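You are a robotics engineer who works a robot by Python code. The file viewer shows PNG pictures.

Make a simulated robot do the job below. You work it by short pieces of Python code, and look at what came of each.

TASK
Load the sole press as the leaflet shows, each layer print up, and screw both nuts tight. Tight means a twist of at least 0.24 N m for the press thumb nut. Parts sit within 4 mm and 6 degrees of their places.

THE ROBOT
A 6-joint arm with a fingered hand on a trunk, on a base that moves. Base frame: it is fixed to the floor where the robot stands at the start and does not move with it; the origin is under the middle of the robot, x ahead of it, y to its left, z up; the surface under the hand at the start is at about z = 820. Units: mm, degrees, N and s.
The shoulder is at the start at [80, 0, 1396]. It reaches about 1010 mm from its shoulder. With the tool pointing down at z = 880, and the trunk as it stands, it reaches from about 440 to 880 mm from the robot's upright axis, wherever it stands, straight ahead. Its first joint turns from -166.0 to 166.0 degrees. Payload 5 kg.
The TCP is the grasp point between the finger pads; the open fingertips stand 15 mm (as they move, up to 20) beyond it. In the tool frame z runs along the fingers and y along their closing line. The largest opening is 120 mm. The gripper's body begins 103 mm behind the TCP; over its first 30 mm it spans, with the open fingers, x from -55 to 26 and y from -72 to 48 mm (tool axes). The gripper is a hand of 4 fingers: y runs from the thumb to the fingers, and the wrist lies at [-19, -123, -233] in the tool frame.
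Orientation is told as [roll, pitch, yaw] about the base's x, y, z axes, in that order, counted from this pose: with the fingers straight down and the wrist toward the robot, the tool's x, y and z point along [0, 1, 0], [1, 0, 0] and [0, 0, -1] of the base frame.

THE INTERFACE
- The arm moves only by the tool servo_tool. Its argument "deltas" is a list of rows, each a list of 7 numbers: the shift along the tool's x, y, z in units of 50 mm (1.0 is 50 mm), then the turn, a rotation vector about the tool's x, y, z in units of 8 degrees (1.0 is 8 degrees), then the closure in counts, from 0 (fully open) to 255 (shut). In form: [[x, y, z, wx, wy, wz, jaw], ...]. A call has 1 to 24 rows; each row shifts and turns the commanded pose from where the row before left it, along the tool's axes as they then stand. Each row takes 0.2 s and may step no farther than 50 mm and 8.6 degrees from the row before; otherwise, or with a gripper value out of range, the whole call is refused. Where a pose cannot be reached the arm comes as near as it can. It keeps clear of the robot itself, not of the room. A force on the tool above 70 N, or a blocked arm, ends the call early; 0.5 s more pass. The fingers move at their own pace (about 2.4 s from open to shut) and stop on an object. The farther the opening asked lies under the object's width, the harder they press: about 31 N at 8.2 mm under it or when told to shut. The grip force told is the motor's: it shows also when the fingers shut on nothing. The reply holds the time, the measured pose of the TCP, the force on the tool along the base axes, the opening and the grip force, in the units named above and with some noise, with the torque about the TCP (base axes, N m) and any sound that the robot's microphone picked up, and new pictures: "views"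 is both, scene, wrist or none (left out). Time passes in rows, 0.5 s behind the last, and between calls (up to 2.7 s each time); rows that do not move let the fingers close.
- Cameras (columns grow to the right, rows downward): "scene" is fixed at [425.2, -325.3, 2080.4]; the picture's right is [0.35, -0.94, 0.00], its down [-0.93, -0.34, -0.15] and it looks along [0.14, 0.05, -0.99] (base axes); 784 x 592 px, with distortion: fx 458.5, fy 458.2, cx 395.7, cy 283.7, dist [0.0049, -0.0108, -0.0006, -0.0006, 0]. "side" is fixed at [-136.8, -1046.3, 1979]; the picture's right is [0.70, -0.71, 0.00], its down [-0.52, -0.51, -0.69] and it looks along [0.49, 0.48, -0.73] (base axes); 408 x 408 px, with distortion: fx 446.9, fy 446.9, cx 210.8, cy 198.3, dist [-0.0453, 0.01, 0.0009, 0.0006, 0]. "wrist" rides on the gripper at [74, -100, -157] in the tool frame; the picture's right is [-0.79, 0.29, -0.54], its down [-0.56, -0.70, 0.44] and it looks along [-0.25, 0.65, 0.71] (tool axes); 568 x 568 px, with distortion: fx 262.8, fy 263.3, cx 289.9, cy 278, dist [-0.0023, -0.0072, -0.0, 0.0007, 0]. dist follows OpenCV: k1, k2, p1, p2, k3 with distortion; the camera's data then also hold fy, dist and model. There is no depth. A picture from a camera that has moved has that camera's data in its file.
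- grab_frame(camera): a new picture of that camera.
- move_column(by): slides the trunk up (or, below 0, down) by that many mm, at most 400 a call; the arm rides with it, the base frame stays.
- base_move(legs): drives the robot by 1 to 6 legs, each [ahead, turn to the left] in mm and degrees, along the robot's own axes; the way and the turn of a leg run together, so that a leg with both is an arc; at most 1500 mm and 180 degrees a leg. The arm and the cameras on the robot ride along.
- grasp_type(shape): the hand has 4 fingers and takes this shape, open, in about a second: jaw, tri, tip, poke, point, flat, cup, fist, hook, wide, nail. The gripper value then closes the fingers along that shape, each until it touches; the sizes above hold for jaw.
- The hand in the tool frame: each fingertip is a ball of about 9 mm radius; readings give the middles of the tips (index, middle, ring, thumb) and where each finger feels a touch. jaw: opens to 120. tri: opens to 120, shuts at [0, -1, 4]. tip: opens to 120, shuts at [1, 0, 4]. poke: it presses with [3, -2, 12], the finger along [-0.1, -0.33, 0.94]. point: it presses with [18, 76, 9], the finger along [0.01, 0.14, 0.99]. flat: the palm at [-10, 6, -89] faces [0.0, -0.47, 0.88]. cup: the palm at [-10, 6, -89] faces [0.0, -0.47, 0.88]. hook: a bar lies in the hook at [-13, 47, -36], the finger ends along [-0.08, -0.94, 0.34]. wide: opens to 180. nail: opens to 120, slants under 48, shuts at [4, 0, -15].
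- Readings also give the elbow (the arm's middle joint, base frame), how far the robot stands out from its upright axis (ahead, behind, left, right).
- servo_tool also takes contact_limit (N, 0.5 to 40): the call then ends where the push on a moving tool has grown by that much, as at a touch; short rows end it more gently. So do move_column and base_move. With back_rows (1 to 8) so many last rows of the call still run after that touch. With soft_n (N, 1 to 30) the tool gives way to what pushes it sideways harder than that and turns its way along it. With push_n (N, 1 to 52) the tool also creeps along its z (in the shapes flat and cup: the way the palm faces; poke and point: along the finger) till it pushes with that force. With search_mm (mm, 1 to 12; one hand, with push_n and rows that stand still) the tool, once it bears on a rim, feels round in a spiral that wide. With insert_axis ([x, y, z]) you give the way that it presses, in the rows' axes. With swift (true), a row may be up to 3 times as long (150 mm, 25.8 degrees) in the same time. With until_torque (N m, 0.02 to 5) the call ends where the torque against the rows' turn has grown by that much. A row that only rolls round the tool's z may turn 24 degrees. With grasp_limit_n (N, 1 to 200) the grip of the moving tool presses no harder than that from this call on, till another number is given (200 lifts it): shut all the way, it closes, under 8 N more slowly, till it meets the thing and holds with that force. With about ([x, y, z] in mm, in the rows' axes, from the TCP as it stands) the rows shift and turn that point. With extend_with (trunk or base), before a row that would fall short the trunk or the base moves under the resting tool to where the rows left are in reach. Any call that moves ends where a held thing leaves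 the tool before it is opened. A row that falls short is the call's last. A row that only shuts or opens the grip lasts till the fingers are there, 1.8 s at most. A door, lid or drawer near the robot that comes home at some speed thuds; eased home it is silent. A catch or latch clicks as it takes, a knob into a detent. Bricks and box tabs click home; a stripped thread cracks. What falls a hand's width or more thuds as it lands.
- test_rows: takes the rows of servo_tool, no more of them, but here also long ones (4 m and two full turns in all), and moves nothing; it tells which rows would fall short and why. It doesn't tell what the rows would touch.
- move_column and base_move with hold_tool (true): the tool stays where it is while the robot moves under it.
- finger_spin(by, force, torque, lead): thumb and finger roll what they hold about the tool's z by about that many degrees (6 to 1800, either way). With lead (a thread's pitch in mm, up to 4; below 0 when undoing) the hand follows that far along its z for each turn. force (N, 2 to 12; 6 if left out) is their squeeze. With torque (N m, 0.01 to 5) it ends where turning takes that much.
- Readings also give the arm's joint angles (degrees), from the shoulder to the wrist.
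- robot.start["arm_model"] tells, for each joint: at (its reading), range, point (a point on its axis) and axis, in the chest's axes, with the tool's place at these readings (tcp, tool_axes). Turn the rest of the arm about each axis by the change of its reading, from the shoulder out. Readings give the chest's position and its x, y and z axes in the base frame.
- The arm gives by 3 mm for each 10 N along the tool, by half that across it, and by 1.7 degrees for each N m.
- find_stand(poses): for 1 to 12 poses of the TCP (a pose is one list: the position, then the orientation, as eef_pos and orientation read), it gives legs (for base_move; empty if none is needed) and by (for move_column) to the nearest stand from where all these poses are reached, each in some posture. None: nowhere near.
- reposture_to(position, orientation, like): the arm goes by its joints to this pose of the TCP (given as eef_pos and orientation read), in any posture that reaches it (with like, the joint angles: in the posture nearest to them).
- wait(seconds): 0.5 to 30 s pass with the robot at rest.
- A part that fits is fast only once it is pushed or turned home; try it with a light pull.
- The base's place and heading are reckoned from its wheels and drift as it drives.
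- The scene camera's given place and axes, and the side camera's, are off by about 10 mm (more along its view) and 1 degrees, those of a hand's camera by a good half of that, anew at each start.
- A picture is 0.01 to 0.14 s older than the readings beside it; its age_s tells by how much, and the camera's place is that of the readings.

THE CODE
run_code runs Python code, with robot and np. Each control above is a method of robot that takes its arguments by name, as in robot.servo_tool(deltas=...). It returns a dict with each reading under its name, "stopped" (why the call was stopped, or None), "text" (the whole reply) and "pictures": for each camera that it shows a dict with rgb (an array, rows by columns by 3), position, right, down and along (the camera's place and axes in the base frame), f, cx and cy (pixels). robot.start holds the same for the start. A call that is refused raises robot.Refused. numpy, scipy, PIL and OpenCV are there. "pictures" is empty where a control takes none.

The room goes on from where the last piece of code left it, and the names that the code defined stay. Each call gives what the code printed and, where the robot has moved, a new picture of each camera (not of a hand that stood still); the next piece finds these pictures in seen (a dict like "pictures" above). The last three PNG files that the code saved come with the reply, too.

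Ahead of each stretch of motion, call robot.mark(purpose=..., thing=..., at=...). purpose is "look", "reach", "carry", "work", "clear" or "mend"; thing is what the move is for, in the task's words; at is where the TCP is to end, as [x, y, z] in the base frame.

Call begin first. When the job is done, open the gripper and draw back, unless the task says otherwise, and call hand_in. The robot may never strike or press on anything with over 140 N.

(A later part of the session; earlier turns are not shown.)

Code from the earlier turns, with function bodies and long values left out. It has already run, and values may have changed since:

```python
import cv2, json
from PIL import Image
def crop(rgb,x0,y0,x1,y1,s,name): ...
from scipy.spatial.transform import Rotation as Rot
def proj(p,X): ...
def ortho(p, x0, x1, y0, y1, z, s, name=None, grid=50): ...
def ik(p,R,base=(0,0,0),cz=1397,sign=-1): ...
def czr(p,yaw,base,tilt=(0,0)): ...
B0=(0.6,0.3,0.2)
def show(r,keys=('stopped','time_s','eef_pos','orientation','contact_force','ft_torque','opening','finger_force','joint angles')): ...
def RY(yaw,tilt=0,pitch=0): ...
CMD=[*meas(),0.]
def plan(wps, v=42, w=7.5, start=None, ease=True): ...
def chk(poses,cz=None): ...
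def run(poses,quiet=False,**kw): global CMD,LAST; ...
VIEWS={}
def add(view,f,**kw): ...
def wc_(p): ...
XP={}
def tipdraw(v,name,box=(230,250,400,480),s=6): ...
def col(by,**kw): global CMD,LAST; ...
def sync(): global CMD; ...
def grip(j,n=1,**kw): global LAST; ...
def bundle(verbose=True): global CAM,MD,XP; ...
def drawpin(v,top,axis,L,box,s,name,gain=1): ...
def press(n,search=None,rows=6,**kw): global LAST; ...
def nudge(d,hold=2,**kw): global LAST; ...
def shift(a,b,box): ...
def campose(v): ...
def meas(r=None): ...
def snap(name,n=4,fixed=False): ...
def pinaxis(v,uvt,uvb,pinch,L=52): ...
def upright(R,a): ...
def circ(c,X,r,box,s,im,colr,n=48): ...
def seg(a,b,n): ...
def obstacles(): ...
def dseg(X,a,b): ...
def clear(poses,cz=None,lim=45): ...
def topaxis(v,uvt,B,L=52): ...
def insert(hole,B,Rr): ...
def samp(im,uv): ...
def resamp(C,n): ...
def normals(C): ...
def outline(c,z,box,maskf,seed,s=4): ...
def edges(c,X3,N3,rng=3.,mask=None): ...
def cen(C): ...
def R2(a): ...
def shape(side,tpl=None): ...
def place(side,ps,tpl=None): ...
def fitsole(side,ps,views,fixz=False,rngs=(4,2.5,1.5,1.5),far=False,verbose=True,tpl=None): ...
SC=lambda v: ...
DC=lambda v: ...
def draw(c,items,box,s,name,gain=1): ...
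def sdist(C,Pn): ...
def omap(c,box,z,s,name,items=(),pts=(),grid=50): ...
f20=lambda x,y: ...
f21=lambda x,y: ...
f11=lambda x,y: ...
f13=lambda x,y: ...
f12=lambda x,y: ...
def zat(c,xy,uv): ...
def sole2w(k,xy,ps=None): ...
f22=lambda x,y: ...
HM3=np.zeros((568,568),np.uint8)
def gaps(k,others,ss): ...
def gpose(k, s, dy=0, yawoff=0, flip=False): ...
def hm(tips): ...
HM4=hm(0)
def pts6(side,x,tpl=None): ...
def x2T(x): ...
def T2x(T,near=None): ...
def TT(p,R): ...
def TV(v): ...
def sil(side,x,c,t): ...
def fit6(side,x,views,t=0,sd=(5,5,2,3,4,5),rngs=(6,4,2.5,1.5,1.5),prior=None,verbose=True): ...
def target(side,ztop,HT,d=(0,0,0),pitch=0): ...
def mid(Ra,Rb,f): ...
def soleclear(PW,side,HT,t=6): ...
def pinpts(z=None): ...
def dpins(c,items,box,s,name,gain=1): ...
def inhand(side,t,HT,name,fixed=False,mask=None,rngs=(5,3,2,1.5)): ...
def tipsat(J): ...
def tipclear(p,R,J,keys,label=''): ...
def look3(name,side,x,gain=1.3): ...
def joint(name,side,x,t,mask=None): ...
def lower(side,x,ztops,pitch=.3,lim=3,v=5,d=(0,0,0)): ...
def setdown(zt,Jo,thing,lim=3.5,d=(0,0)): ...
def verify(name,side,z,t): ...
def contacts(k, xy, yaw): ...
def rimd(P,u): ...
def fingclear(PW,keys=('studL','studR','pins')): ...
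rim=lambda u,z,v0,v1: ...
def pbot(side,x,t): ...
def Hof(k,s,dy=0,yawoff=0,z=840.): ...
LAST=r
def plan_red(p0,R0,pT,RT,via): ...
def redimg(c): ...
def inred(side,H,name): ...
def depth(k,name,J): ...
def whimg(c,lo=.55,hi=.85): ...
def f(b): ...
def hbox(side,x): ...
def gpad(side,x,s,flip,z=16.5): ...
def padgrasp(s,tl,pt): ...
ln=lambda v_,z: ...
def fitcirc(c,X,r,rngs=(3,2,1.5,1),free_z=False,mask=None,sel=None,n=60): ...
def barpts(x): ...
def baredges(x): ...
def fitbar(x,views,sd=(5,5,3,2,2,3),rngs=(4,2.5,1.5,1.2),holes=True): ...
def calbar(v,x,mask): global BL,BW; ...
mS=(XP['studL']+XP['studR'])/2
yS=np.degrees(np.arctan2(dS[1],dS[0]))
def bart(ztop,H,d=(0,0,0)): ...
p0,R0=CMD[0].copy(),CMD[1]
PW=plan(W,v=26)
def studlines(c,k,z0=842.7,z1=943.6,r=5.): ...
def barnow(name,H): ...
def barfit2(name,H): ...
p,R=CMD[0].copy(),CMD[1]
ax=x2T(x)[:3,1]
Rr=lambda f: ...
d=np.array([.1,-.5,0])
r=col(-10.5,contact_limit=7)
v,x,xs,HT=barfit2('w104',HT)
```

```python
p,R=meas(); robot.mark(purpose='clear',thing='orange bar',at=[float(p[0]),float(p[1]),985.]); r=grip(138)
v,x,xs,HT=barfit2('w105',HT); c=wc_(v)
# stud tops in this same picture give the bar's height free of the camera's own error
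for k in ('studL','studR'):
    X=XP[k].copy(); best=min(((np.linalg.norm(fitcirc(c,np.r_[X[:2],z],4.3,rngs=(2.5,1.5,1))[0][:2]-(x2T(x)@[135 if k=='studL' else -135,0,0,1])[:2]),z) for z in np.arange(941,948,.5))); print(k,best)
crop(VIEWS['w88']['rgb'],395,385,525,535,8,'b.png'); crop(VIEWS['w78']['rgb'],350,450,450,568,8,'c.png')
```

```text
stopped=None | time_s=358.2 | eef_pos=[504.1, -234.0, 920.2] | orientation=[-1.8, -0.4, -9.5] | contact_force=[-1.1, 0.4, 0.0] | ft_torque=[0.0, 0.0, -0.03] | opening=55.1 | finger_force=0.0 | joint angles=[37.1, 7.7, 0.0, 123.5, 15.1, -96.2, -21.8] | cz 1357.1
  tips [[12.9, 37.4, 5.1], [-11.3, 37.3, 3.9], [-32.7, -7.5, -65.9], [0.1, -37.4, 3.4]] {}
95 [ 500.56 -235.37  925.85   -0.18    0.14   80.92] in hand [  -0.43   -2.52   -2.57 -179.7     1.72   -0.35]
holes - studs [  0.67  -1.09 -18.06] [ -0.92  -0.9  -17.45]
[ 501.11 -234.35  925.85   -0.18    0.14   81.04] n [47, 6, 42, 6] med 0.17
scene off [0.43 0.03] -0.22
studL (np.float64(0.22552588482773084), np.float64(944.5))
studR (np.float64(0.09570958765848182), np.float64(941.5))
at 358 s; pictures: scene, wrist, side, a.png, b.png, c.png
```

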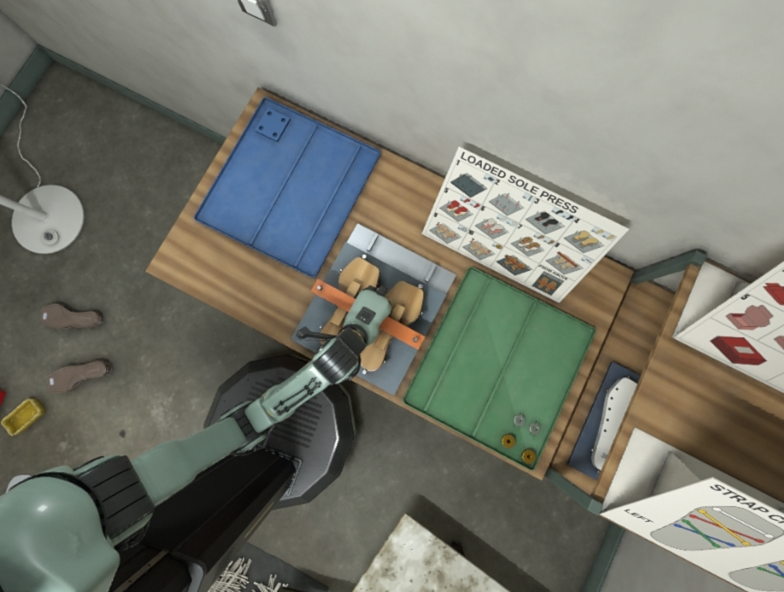

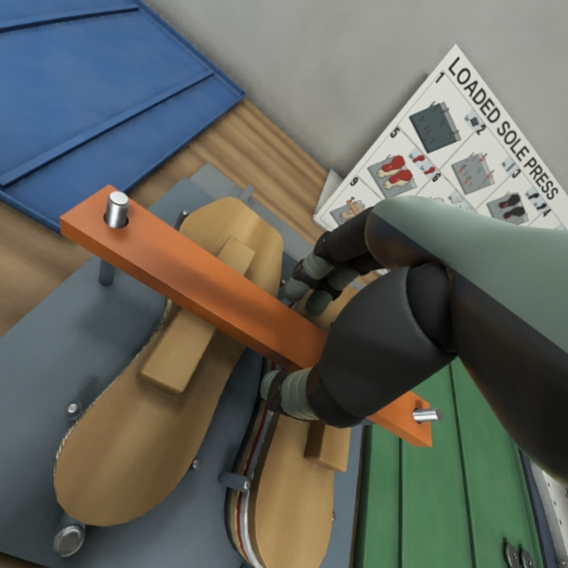

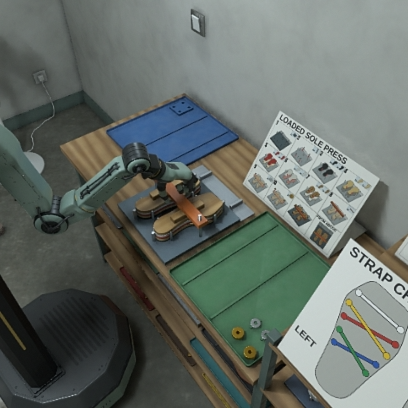

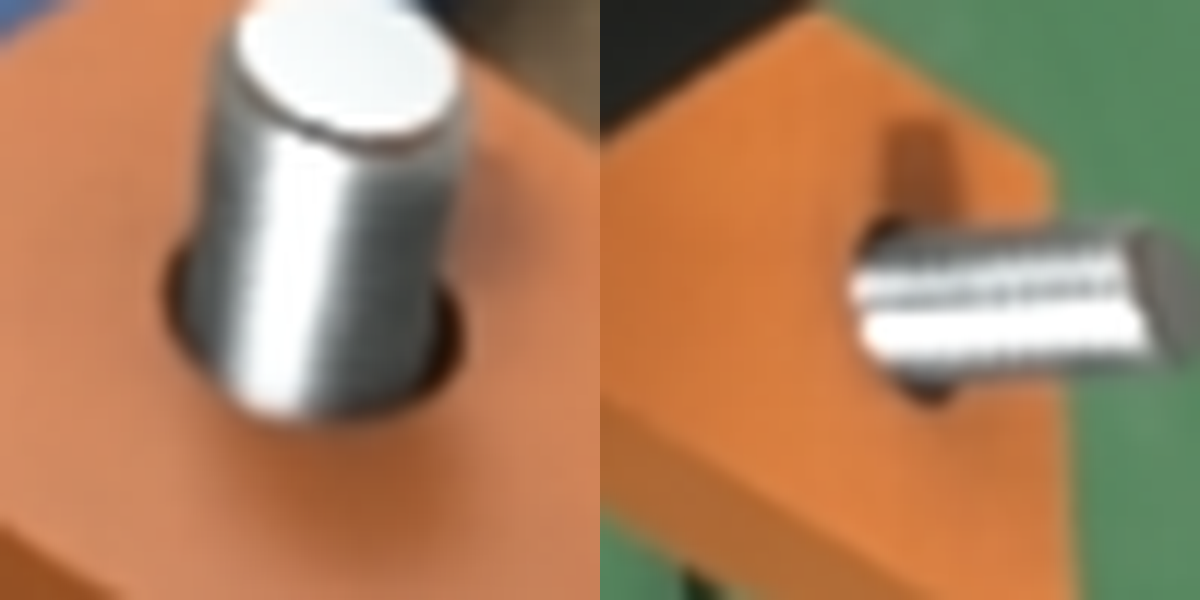

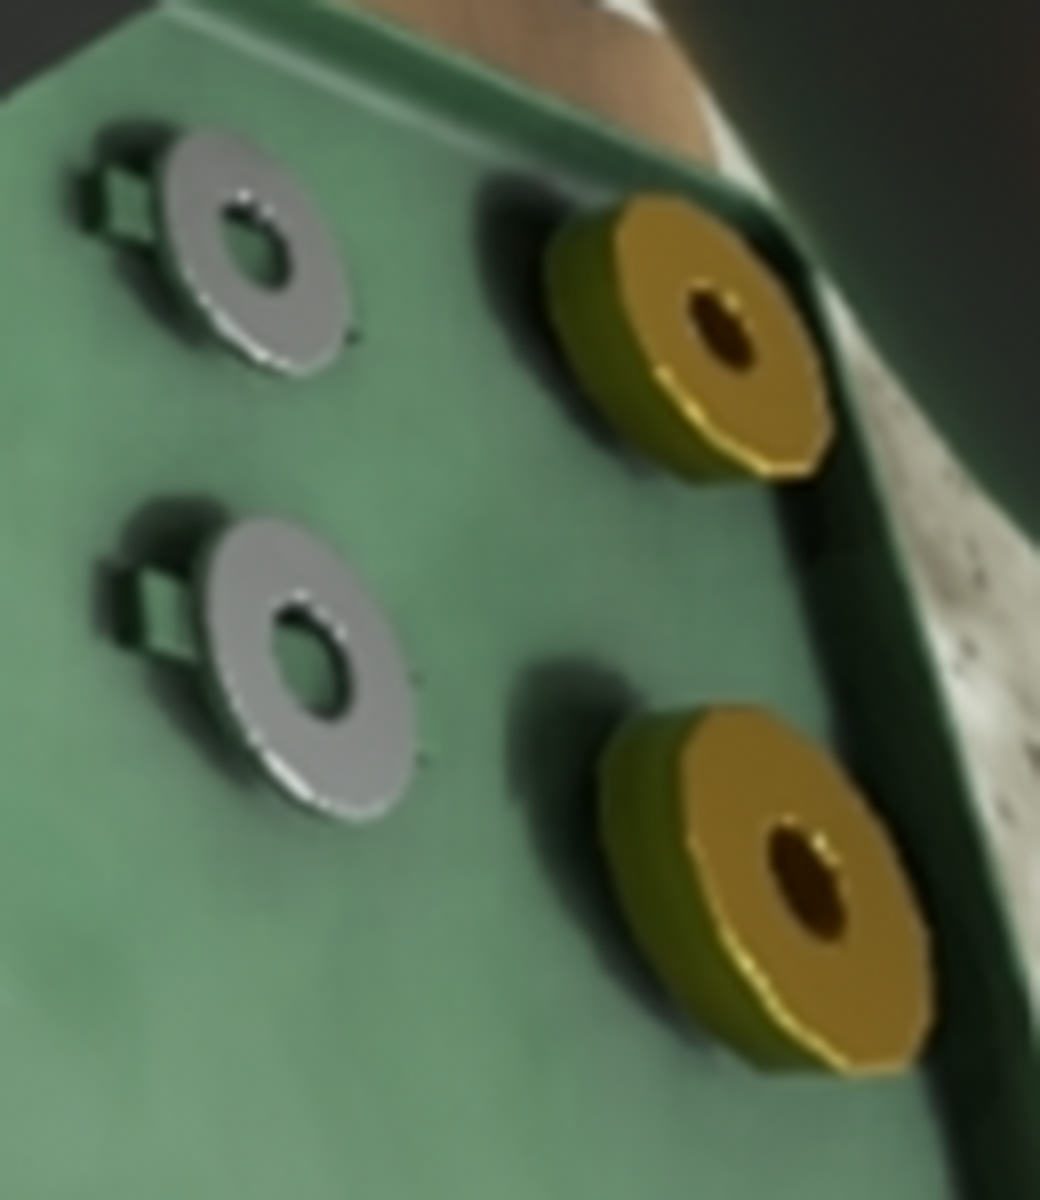

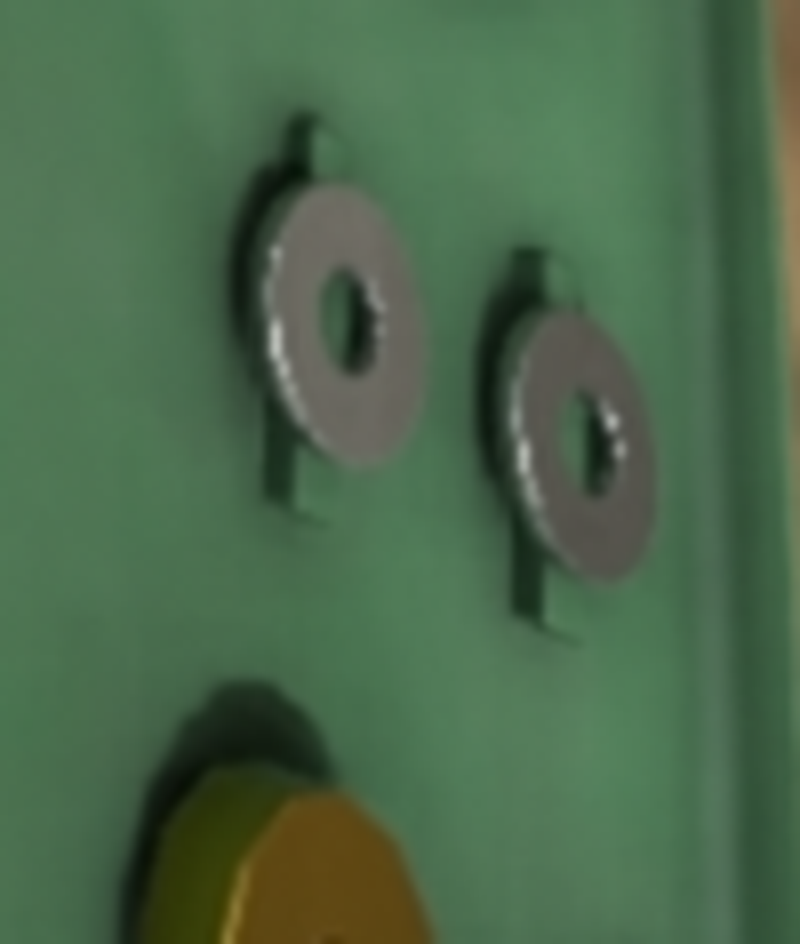

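```python
v=VIEWS['w105']; c=wc_(v)
mk=np.zeros((568,568),np.uint8); cv2.fillConvexPoly(mk,cv2.convexHull(np.round(proj(c,np.vstack(barpts(x)[:2]))).astype(np.int32)),1); mk=cv2.dilate(mk,np.ones((9,9),np.uint8))|(HM3>0).astype(np.uint8)
PADS={}
for sd_,x0 in (('L',[521.37,-178.34,889,0,0,-6.93]),('R',[503.83,-294.65,889,0,0,-9.0])):
    PADS[sd_]=fit6(sd_,x0,[(c,mk),(SC(VIEWS['w105S']),None),(DC(VIEWS['w105D']),None)],t=0,sd=(2,2,5,.2,.2,2),rngs=(2.5,1.5,1.2))
it=[]
for sd_ in 'LR': it+=[pts6(sd_,PADS[sd_])[0]]+hbox(sd_,PADS[sd_])
draw(c,it+barpts(x)[:2],(120,280,380,500),4.6,'a.png',1.1)
D_=DC(VIEWS['w105D']); draw(D_,[],(165,190,225,240),18,'b.png',1.3); draw(D_,hbox('R',PADS['R'])+barpts(x)[:2],(165,190,225,240),18,'c.png',1.3)
```

```text
[ 521.12 -178.88  890.23   -0.09    0.08   -7.08] n [123, 100, 142] med 0.24
[ 503.84 -295.32  890.17    0.41    0.04   -8.84] n [33, 127, 143] med 0.2
at 358 s; pictures: a.png, b.png, c.png
```

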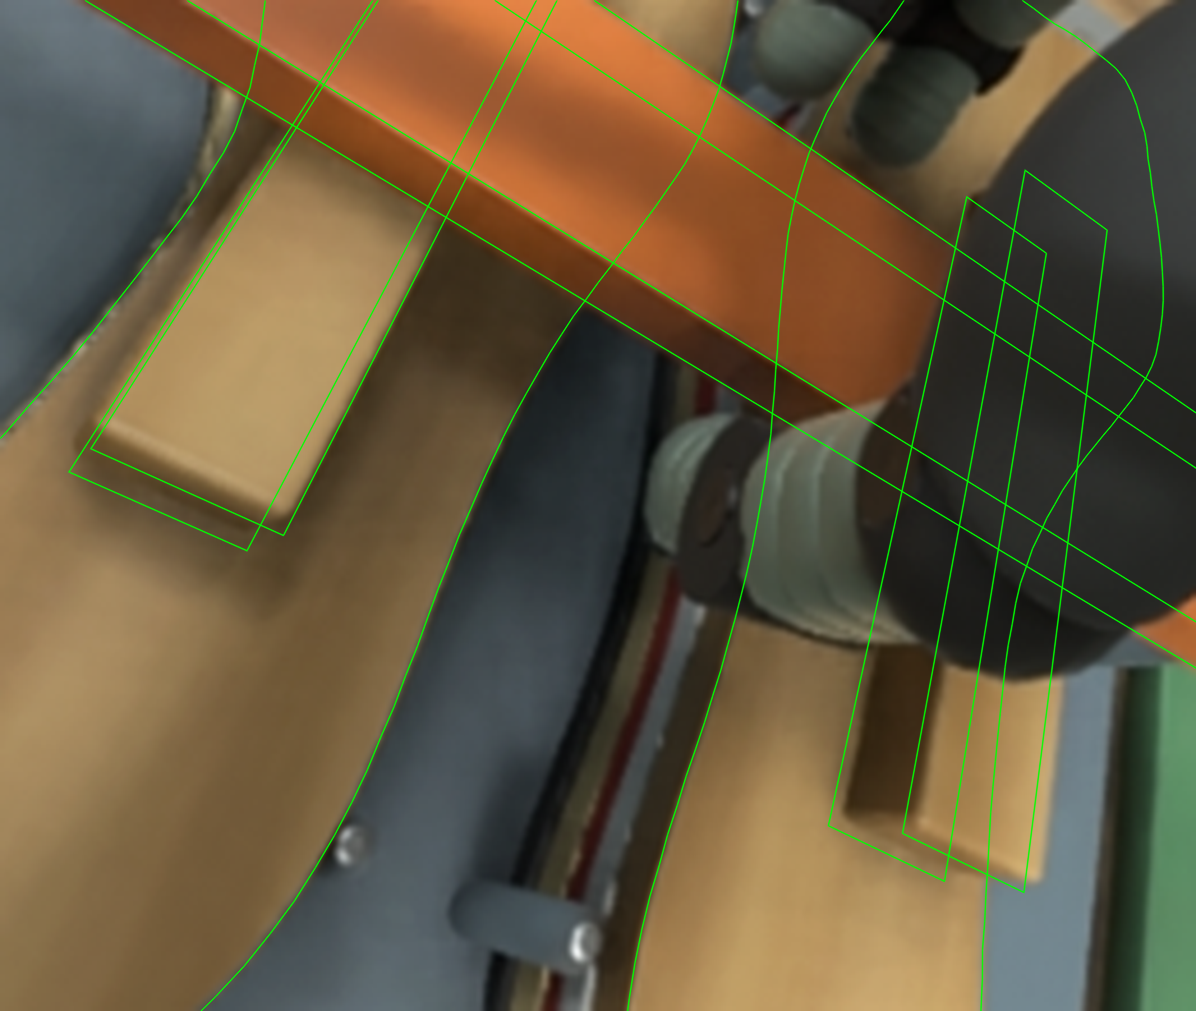

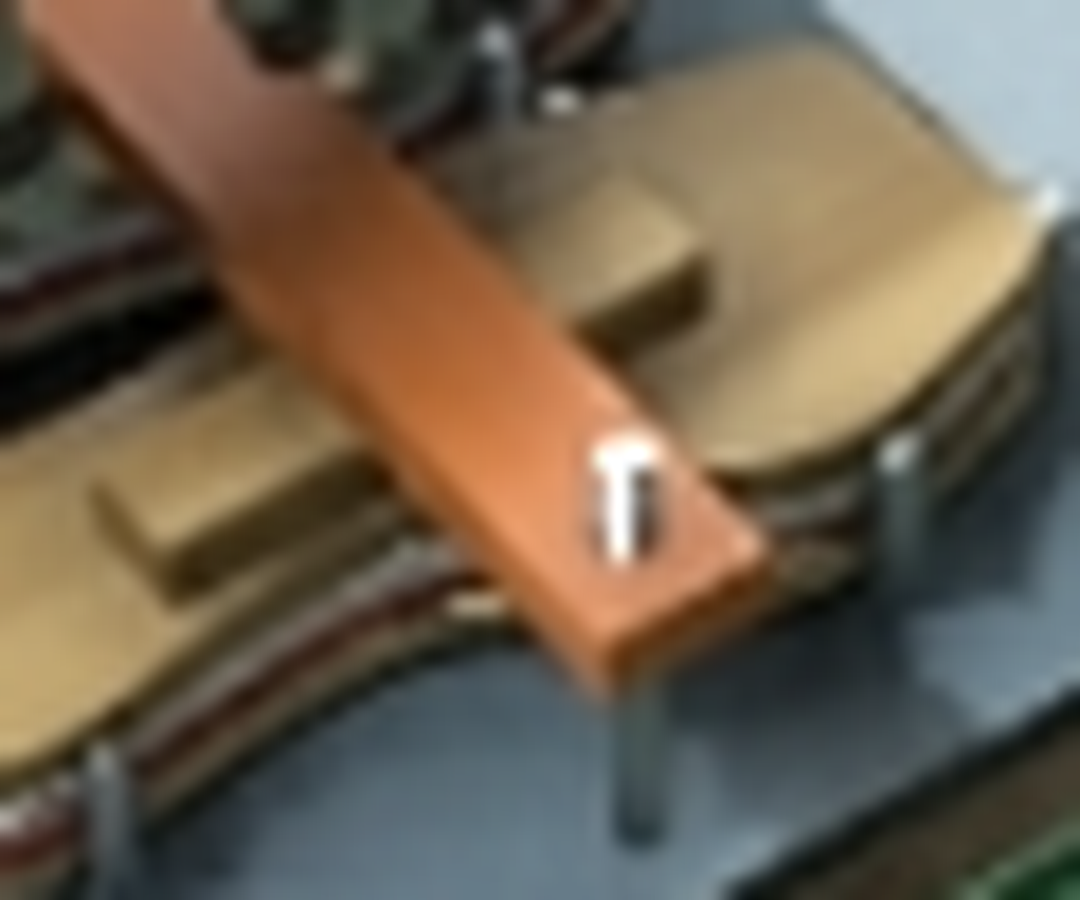

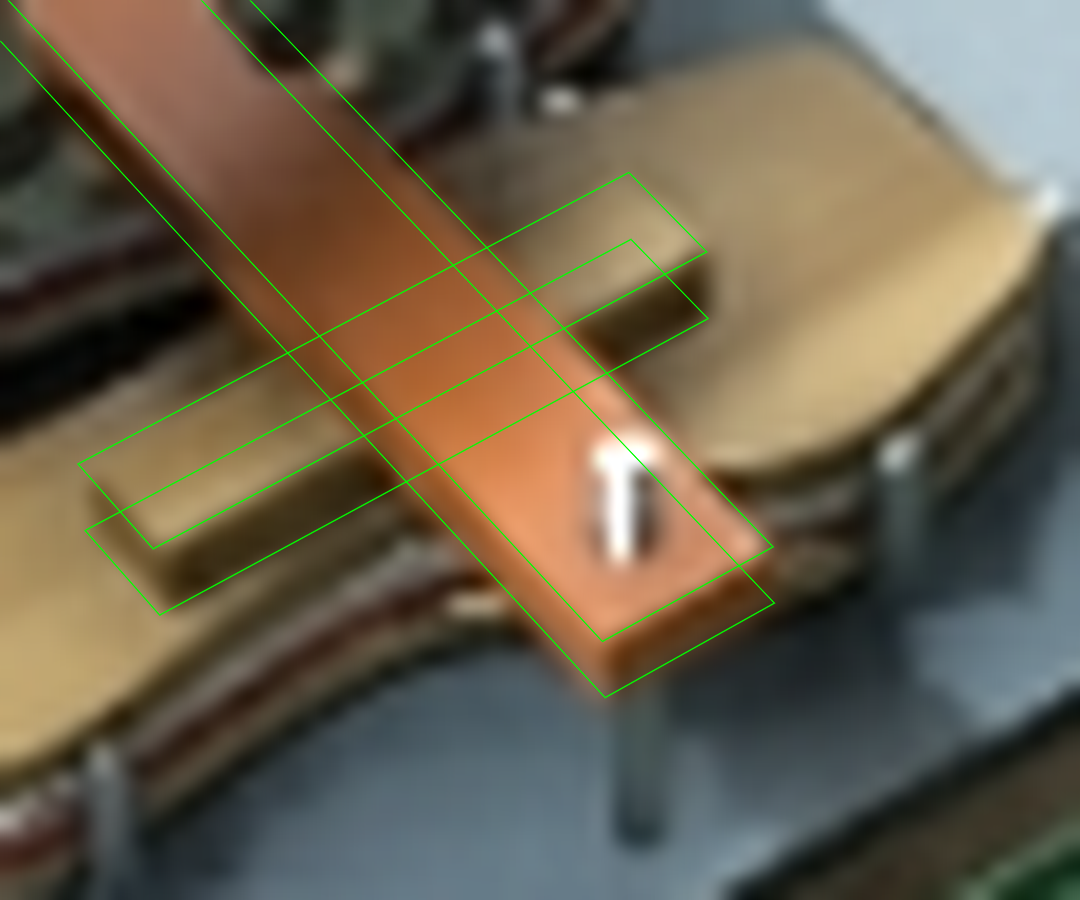

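```python
print([k for k in VIEWS if k.startswith('w8') or k.startswith('w9') or k.startswith('w7')])
ims=[]
for n in ['w88','w89','w90','w78']:
    v=VIEWS[n]; c=wc_(v); print(n,np.round(v['position']),np.round(v['eef']))
    ims.append(ortho(c,260,420,-790,-640,832,4,'t.png',grid=20)); ims[-1]=np.array(Image.open('t.png'))
Image.fromarray(np.vstack([np.hstack(ims[:2]),np.hstack(ims[2:])])).save('a.png')
Image.fromarray(VIEWS['w89']['rgb']).resize((1136,1136),Image.LANCZOS).save('b.png')
s=robot.grab_frame(camera='scene')['pictures']['scene']; Image.fromarray(s['rgb']).resize((1568,1184),Image.LANCZOS).save('c.png')
```

```text
['w7', 'w8', 'w9', 'w70', 'w70S', 'w70D', 'w71', 'w72', 'w73', 'w73S', 'w73D', 'w74', 'w74S', 'w74D', 'w75', 'w75S', 'w75D', 'w76', 'w76S', 'w76D', 'w77', 'w78', 'w79', 'w79S', 'w79D', 'w80', 'w80S', 'w80D', 'w81', 'w81S', 'w81D', 'w82a', 'w82aS', 'w82aD', 'w82', 'w83', 'w84', 'w85', 'w85S', 'w85D', 'w86', 'w86S', 'w86D', 'w87', 'w87S', 'w87D', 'w88a', 'w88aS', 'w88aD', 'w88', 'w89', 'w90', 'w91', 'w91S', 'w91D', 'w92', 'w92S', 'w92D', 'w93', 'w93S', 'w93D', 'w94', 'w94S', 'w94D', 'w95', 'w96', 'w97', 'w97S', 'w97D', 'w98', 'w98S', 'w98D', 'w99', 'w99S', 'w99D']
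w88 [ 601. -635. 1050.] [ 543. -744.  892.]
w89 [ 600. -635. 1013.] [ 541. -744.  855.]
w90 [ 601. -635. 1043.] [ 542. -744.  885.]
w78 [ 358. -428. 1059.] [ 447. -515.  901.]
at 358 s; pictures: a.png, b.png, c.png
```

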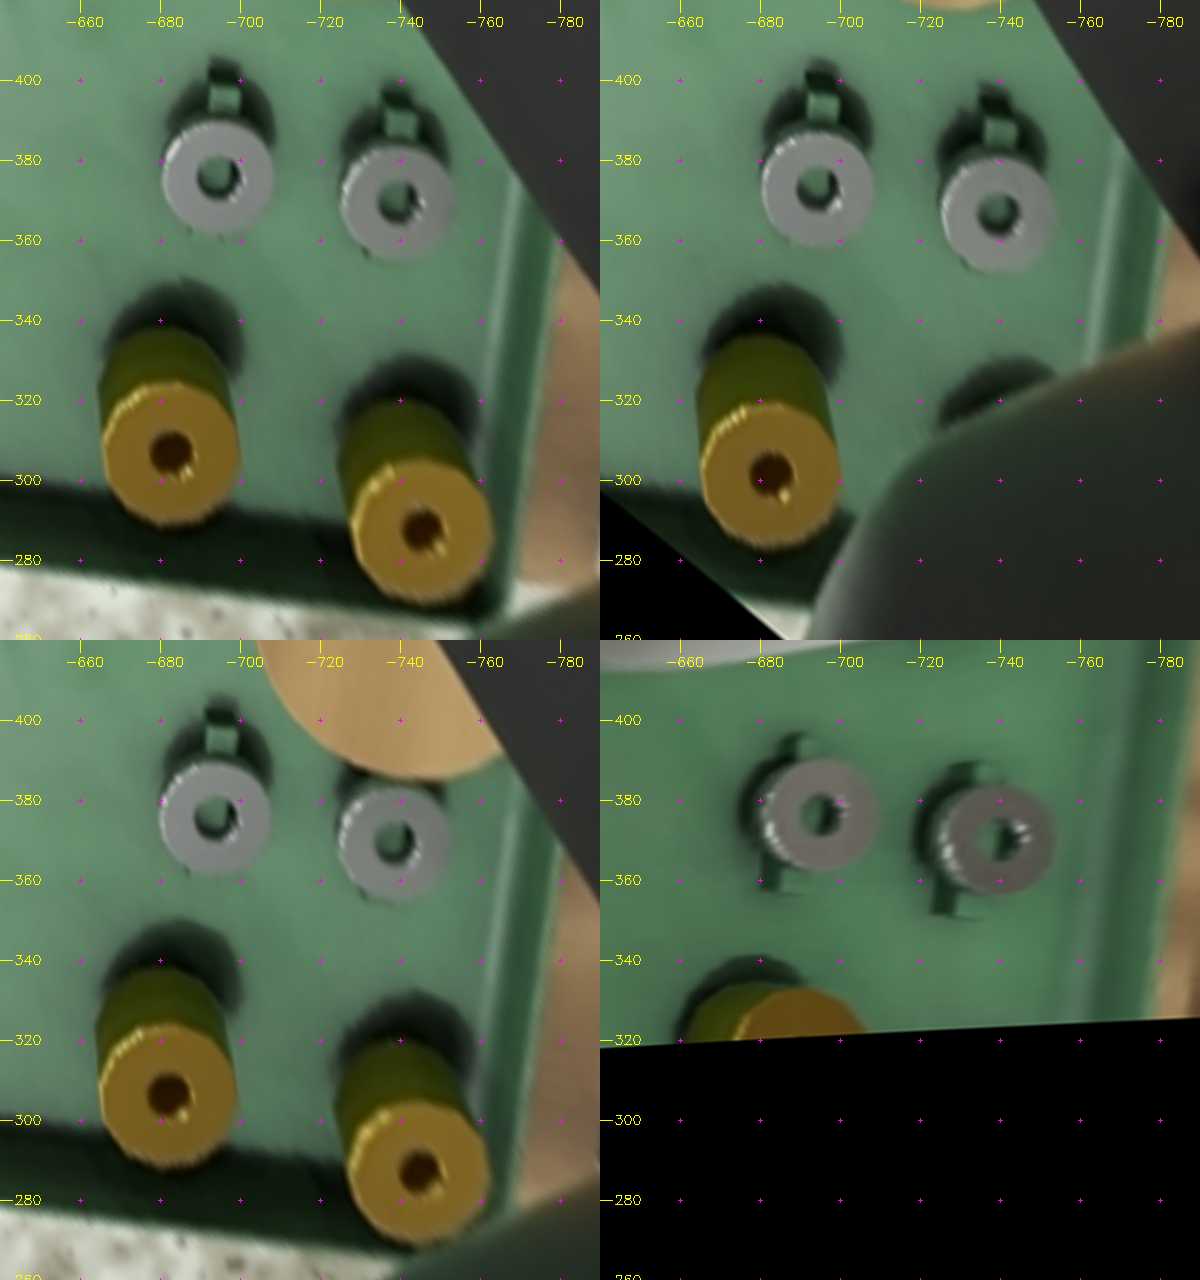

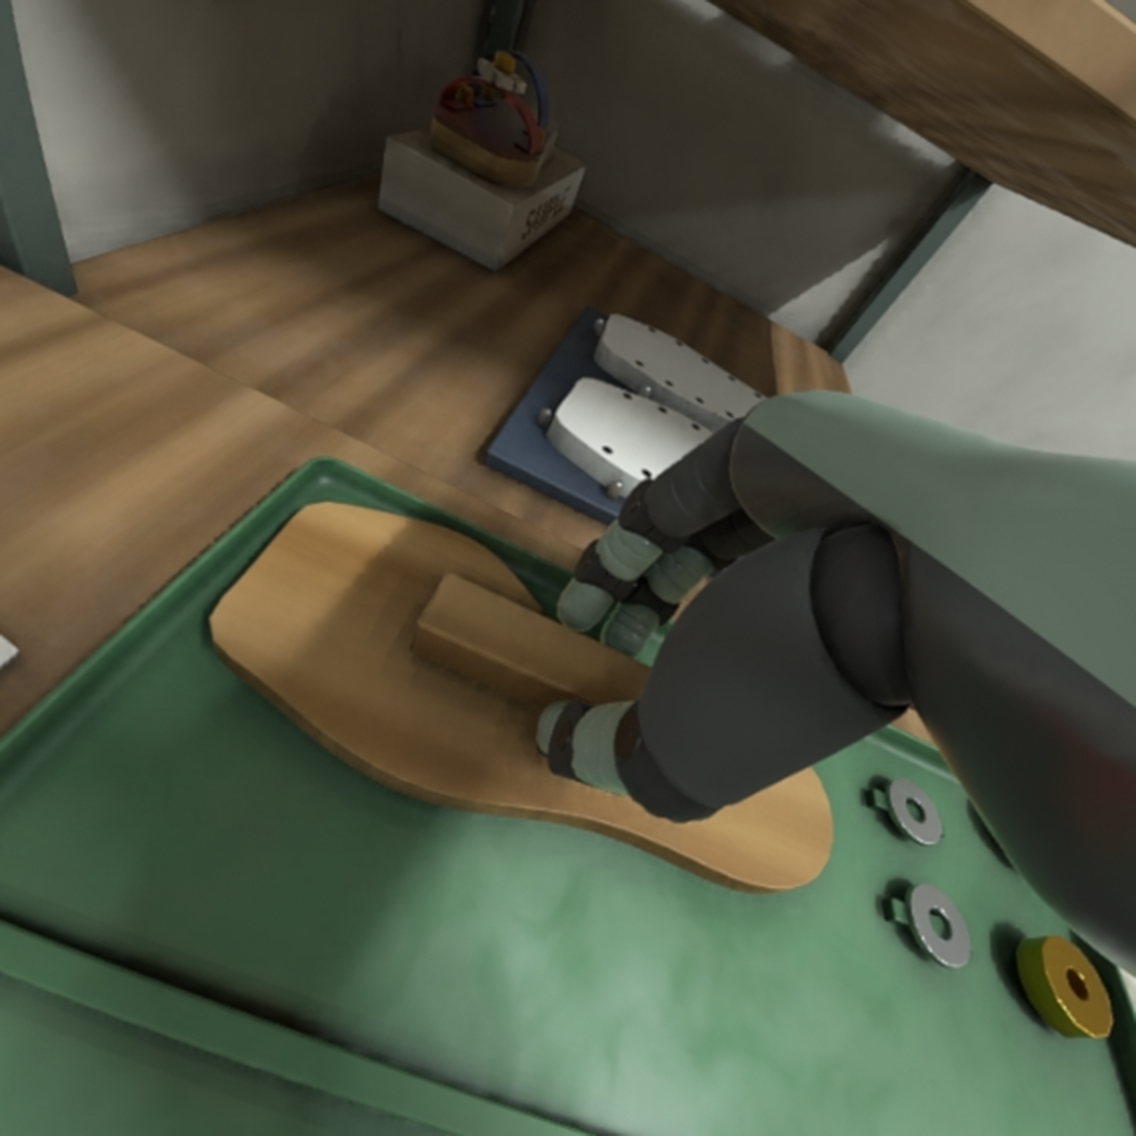

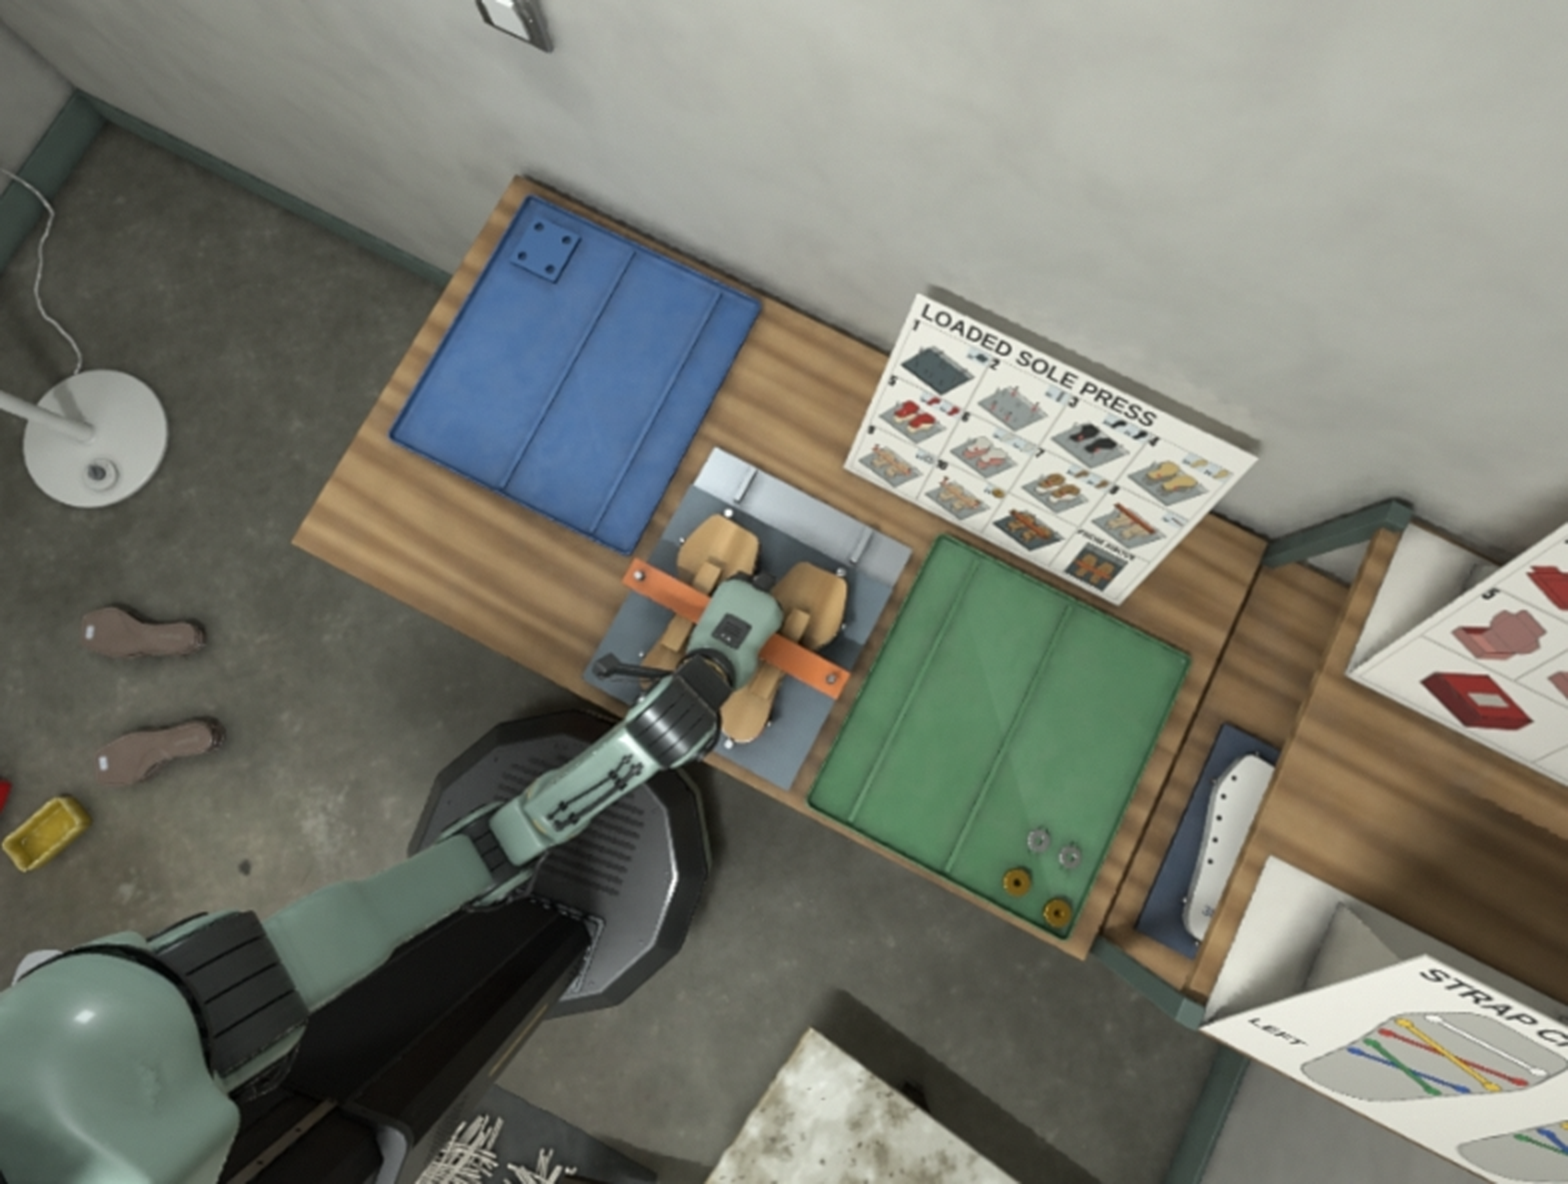

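```python
for k in ('wash1','wash2','nut1','nut2'):
    print(k,[(y,czr(np.r_[XP[k][:2],838],y,B0),czr(np.r_[XP[k][:2],880],y,B0)) for y in (-45,-50,-55,-60,-70)])
for k in ('studL','studR'):
    print(k,[(y,czr(np.r_[XP[k][:2],938],y,B0),czr(np.r_[XP[k][:2],975],y,B0)) for y in (10,0,-10,-20,-30,-40,-50,-60)])
sync(); p0,R0=CMD[0],CMD[1]
Rw=RY(-55); pw=XP['wash1']*[1,1,0]+[0,0,875]-Rw@[1,-.5,0]
PW=plan([(p0+[0,0,40],R0,138),(p0+[-8,-40,72],mid(R0,Rw,.1),138),([450,-440,985],mid(R0,Rw,.55),138),(pw+[6,30,40],mid(R0,Rw,.97),138),(pw,Rw,138)])
chk(PW); clear(PW); fingclear(PW)
print([ (k,np.round(v['tips'],1).tolist(),v.get('opening')) for k,v in VIEWS.items() if 'tips' in v and k in ('w3','w4','w5','w6','w7','w8','w9','w10','w11','w12')])
```

```text
Traceback (most recent call last):
  File "code172", line 2, in <module>
    print(k,[(y,czr(np.r_[XP[k][:2],838],y,B0),czr(np.r_[XP[k][:2],880],y,B0)) for y in (-45,-50,-55,-60,-70)])
                ~~~^^^^^^^^^^^^^^^^^^^^^^^^^^^
  File "code8", line 5, in czr
    ok=[c for c in range(1100,1561,20) if okq(ik(p,R,base,c))]
                                              ~~^^^^^^^^^^^^
  File "code7", line 19, in ik
    g=np.degrees(np.arccos((L1**2+L2**2-d*d)/(2*L1*L2))); q[3]=180-g+a1+a2
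                                                          ~^^^
ValueError: setting an array element with a sequence.
at 358 s; pictures: none, as the robot has not moved
```

```python
a1=np.degrees(np.arctan2(38.7,407.1)); a2=np.degrees(np.arctan2(38.7,339.85))
print(ik(*meas(),B0,1357),LAST['joint angles'],B0)
for k in ('wash1','wash2','nut1','nut2'):
    print(k,[(y,czr(np.r_[XP[k][:2],838],y,B0),czr(np.r_[XP[k][:2],880],y,B0)) for y in (-45,-50,-55,-60,-70)])
for k in ('studL','studR'):
    print(k,[(y,czr(np.r_[XP[k][:2],938],y,B0),czr(np.r_[XP[k][:2],975],y,B0)) for y in (10,0,-10,-20,-30,-40,-50,-60)])
sync(); p0,R0=CMD[0],CMD[1]
Rw=RY(-55); pw=XP['wash1']*[1,1,0]+[0,0,875]-Rw@[1,-.5,0]
PW=plan([(p0+[0,0,40],R0,138),(p0+[-8,-40,72],mid(R0,Rw,.1),138),([450,-440,985],mid(R0,Rw,.55),138),(pw+[6,30,40],mid(R0,Rw,.97),138),(pw,Rw,138)])
chk(PW); clear(PW); fingclear(PW)
print([ (k,np.round(v['tips'],1).tolist(),v.get('opening')) for k,v in VIEWS.items() if 'tips' in v and k in ('w3','w4','w5','w6','w7','w8','w9','w10','w11','w12')])
```

```text
[ 37.6    7.92   0.   123.64  15.33 -96.59 -21.99] [37.1, 7.7, 0.0, 123.5, 15.1, -96.2, -21.8] (0.6, 0.3, 0.2)
wash1 [(-45, (1100, 1420), (1100, 1460)), (-50, (1100, 1420), (1100, 1460)), (-55, (1100, 1440), (1100, 1480)), (-60, (1100, 1440), (1100, 1480)), (-70, (1100, 1460), (1100, 1500))]
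wash2 [(-45, (1100, 1320), (1100, 1380)), (-50, (1100, 1340), (1100, 1380)), (-55, (1100, 1360), (1100, 1400)), (-60, (1100, 1360), (1100, 1400)), (-70, (1100, 1380), (1100, 1420))]
nut1 [(-45, (1100, 1460), (1100, 1500)), (-50, (1100, 1480), (1100, 1520)), (-55, (1100, 1480), (1100, 1520)), (-60, (1100, 1480), (1100, 1540)), (-70, (1100, 1500), (1100, 1540))]
nut2 [(-45, (1100, 1360), (1100, 1400)), (-50, (1100, 1380), (1100, 1420)), (-55, (1100, 1380), (1100, 1440)), (-60, (1100, 1400), (1100, 1440)), (-70, (1100, 1420), (1100, 1460))]
studL [(10, (1300, 1560), (1340, 1560)), (0, (1300, 1560), (1340, 1560)), (-10, (1300, 1560), (1340, 1560)), (-20, (1300, 1560), (1340, 1560)), (-30, (1300, 1560), (1340, 1560)), (-40, (1320, 1560), (1340, 1560)), (-50, (1320, 1560), (1360, 1560)), (-60, (1340, 1560), (1380, 1560))]
studR [(10, (1300, 1560), (1340, 1560)), (0, (1280, 1560), (1320, 1560)), (-10, (1260, 1560), (1300, 1560)), (-20, (1260, 1560), (1300, 1560)), (-30, (1260, 1560), (1280, 1560)), (-40, (1260, 1560), (1280, 1560)), (-50, (1260, 1560), (1300, 1560)), (-60, (1260, 1560), (1300, 1560))]
15 rows; q min [  38.   10.    0.   59.   10. -108.  -21.] max [ 71.  42.   0. 128.  16. -65. -16.]
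clearance {}
finger clearance {}
[('w3', [[0.9, 22.4, 5.0], [-11.8, -3.9, -56.2], [-32.6, -7.7, -65.1], [0.8, -23.5, 4.3]], None), ('w4', [[2.6, 12.3, 4.5], [-11.1, -4.4, -62.3], [-32.3, -7.6, -70.6], [-2.1, -11.1, 1.8]], None), ('w5', [[2.6, 12.3, 4.5], [-11.6, -3.1, -68.8], [-33.6, -4.7, -77.4], [-2.1, -11.1, 1.8]], None), ('w6', [[2.6, 12.3, 4.5], [-10.9, -2.7, -70.5], [-33.6, -4.7, -77.4], [2.2, -12.1, 2.8]], None), ('w7', [[3.2, 10.7, 4.0], [-10.6, -2.4, -69.7], [-34.3, -3.3, -77.7], [1.7, -12.4, 3.5]], None), ('w8', [[3.5, 8.7, 3.9], [-11.5, -3.9, -59.8], [-33.2, -7.3, -70.2], [-0.1, -5.6, 1.8]], None), ('w9', [[0.9, 22.1, 5.0], [-10.3, -3.4, -56.6], [-32.8, -8.0, -65.1], [0.1, -22.2, 2.9]], None), ('w10', [[1.8, 11.9, 3.8], [-10.5, -2.9, -69.4], [-33.6, -5.2, -78.5], [-1.7, -13.0, 2.9]], None), ('w11', [[1.8, 11.9, 3.8], [-10.5, -2.9, -69.4], [-33.6, -5.2, -78.5], [4.5, -13.6, 2.5]], None), ('w12', [[2.1, 10.0, 4.6], [-11.0, -3.8, -69.6], [-33.7, -3.7, -78.1], [-2.3, -12.8, 3.5]], None)]
at 358 s; pictures: none, as the robot has not moved
```

```python
pw=XP['wash1']*[1,1,0]+[0,0,872]-Rw@[1,-.5,0]
PW=plan([(p0+[0,0,40],R0,138),(p0+[-8,-40,72],mid(R0,Rw,.1),138),([450,-440,985],mid(R0,Rw,.55),138),(pw+[6,30,40],mid(R0,Rw,.97),138),(pw,Rw,138)])
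robot.mark(purpose='clear',thing='orange bar',at=[float(v) for v in PW[2][0]])
robot.mark(purpose='reach',thing='washer',at=[float(v) for v in np.r_[pw[:2],838]])
run(PW)
r=robot.grasp_type(shape='tip'); LAST=r; CMD[2]=0; show(r)
v=snap('w100',4,True); Image.fromarray(v['rgb']).resize((1136,1136),Image.LANCZOS).save('a.png'); print(v['eef'],r['fingertips'])
c=wc_(v)
for k,rr in (('wash1',14),('wash1',5.5),('wash2',14),('wash2',5.5),('nut1',17),('nut2',17)):
    try: print(k,fitcirc(c,XP[k],rr))
    except Exception as e: print(k,e)
```

```text
stopped=None | time_s=361.7 | eef_pos=[376.1, -694.5, 870.5] | orientation=[0.3, 0.0, -54.9] | contact_force=[-0.1, 0.3, -0.2] | ft_torque=[0.01, 0.0, 0.01] | opening=55.6 | finger_force=0.0 | joint angles=[71.0, 41.5, 0.0, 59.3, 10.7, -65.2, -17.3] | cz 1357.1
  err [-1.42  1.95 -1.92] [-0.06 -0.07  0.02]
stopped=None | time_s=362.6 | eef_pos=[376.4, -694.4, 870.3] | orientation=[0.1, -0.1, -55.0] | contact_force=[0.5, 0.8, 0.1] | ft_torque=[0.02, 0.0, 0.01] | opening=116.2 | finger_force=0.1 | joint angles=[70.9, 41.3, 0.0, 59.5, 10.7, -65.0, -17.3] | cz 1357.1
[ 375.22 -694.08  870.02] [[1.3, 65.1, 4.1], [-11.1, -4.2, -53.4], [-32.7, -7.5, -65.9], [-0.2, -69.2, 3.1]]
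wash1 (array([ 375.99, -695.28,  832.22]), np.float64(14.17), 58, np.float64(0.13))
wash1 (array([ 375.99, -695.11,  832.22]), np.float64(5.27), 60, np.float64(0.12))
wash2 (array([ 369.73, -740.09,  832.18]), np.float64(14.23), 56, np.float64(0.15))
wash2 (array([ 369.77, -740.11,  832.18]), np.float64(5.27), 60, np.float64(0.14))
nut1 (array([ 318.45, -683.  ,  839.76]), np.float64(18.14), 18, np.float64(0.17))
nut2 (array([ 298.46, -742.4 ,  839.85]), np.float64(17.28), 16, np.float64(0.16))
at 363 s; pictures: scene, wrist, side, a.png
```

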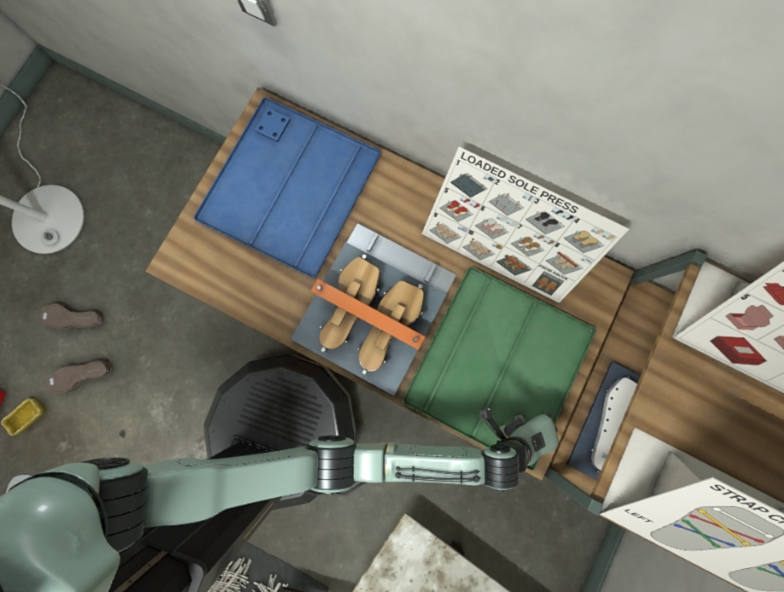

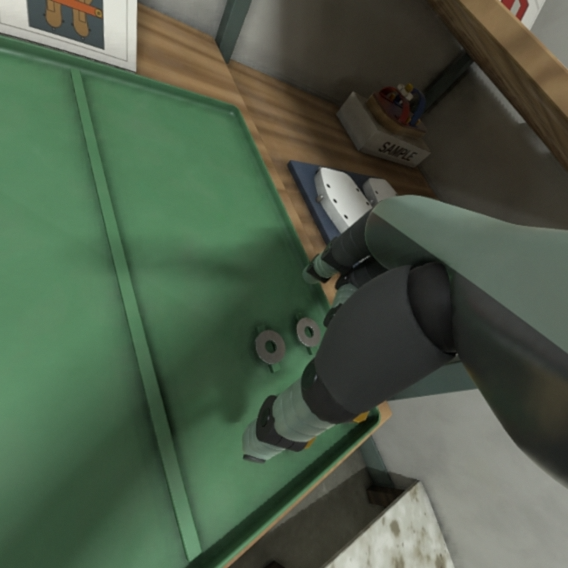

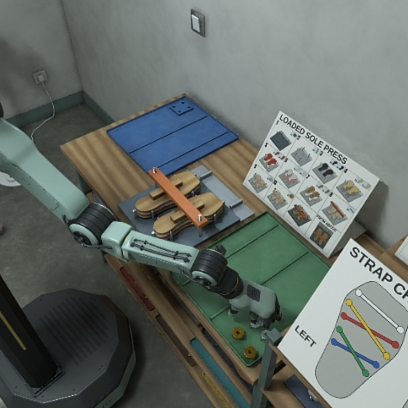

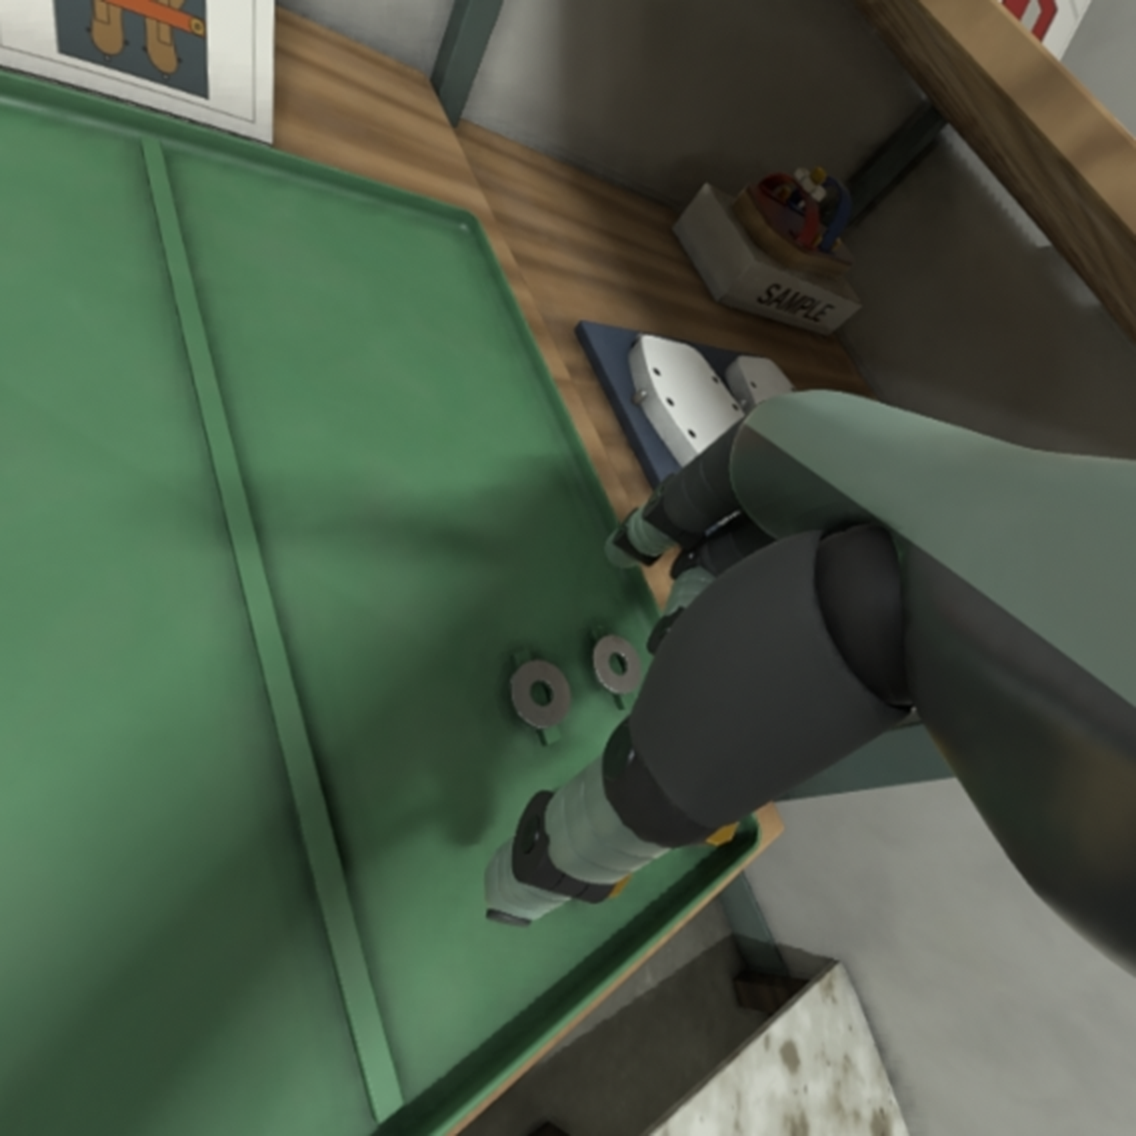

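```python
W1=np.array([376.0,-695.25,832.22])
sync(); p,R=CMD[0],CMD[1]
tgt=np.r_[W1[:2],855]-Rw@[1,-.5,0]
PW=[(p+(tgt-p)*f,mid(R,Rw,f),170) for f in (.05,.12,.22,.35,.5,.65,.8,.92,1)]
run(PW)
v=snap('w101',4); c=wc_(v); print(v['eef'],LAST['fingertips'])
for rr in (14.15,5.3): print(fitcirc(c,W1,rr))
tipdraw(v,'a.png',box=(220,260,380,420),s=6)
```

```text
stopped=None | time_s=366.1 | eef_pos=[376.1, -696.8, 853.8] | orientation=[0.1, -0.1, -55.0] | contact_force=[-0.1, -0.4, 0.3] | ft_torque=[-0.02, -0.01, 0.01] | opening=38.7 | finger_force=0.0 | joint angles=[71.0, 41.8, 0.0, 55.8, 11.0, -62.0, -18.0] | cz 1357.1
  err [ 0.79 -1.04  0.32] [-0.17 -0.24  0.09]
[ 376.26 -697.28  855.32] [[0.3, 28.1, 4.7], [-12.3, -3.8, -54.3], [-32.7, -7.5, -65.9], [0.3, -29.5, 3.1]]
(array([ 376.09, -695.9 ,  832.22]), np.float64(14.29), 57, np.float64(0.14))
(array([ 376.22, -695.92,  832.22]), np.float64(5.4), 60, np.float64(0.11))
at 366 s; pictures: scene, wrist, side, a.png
```

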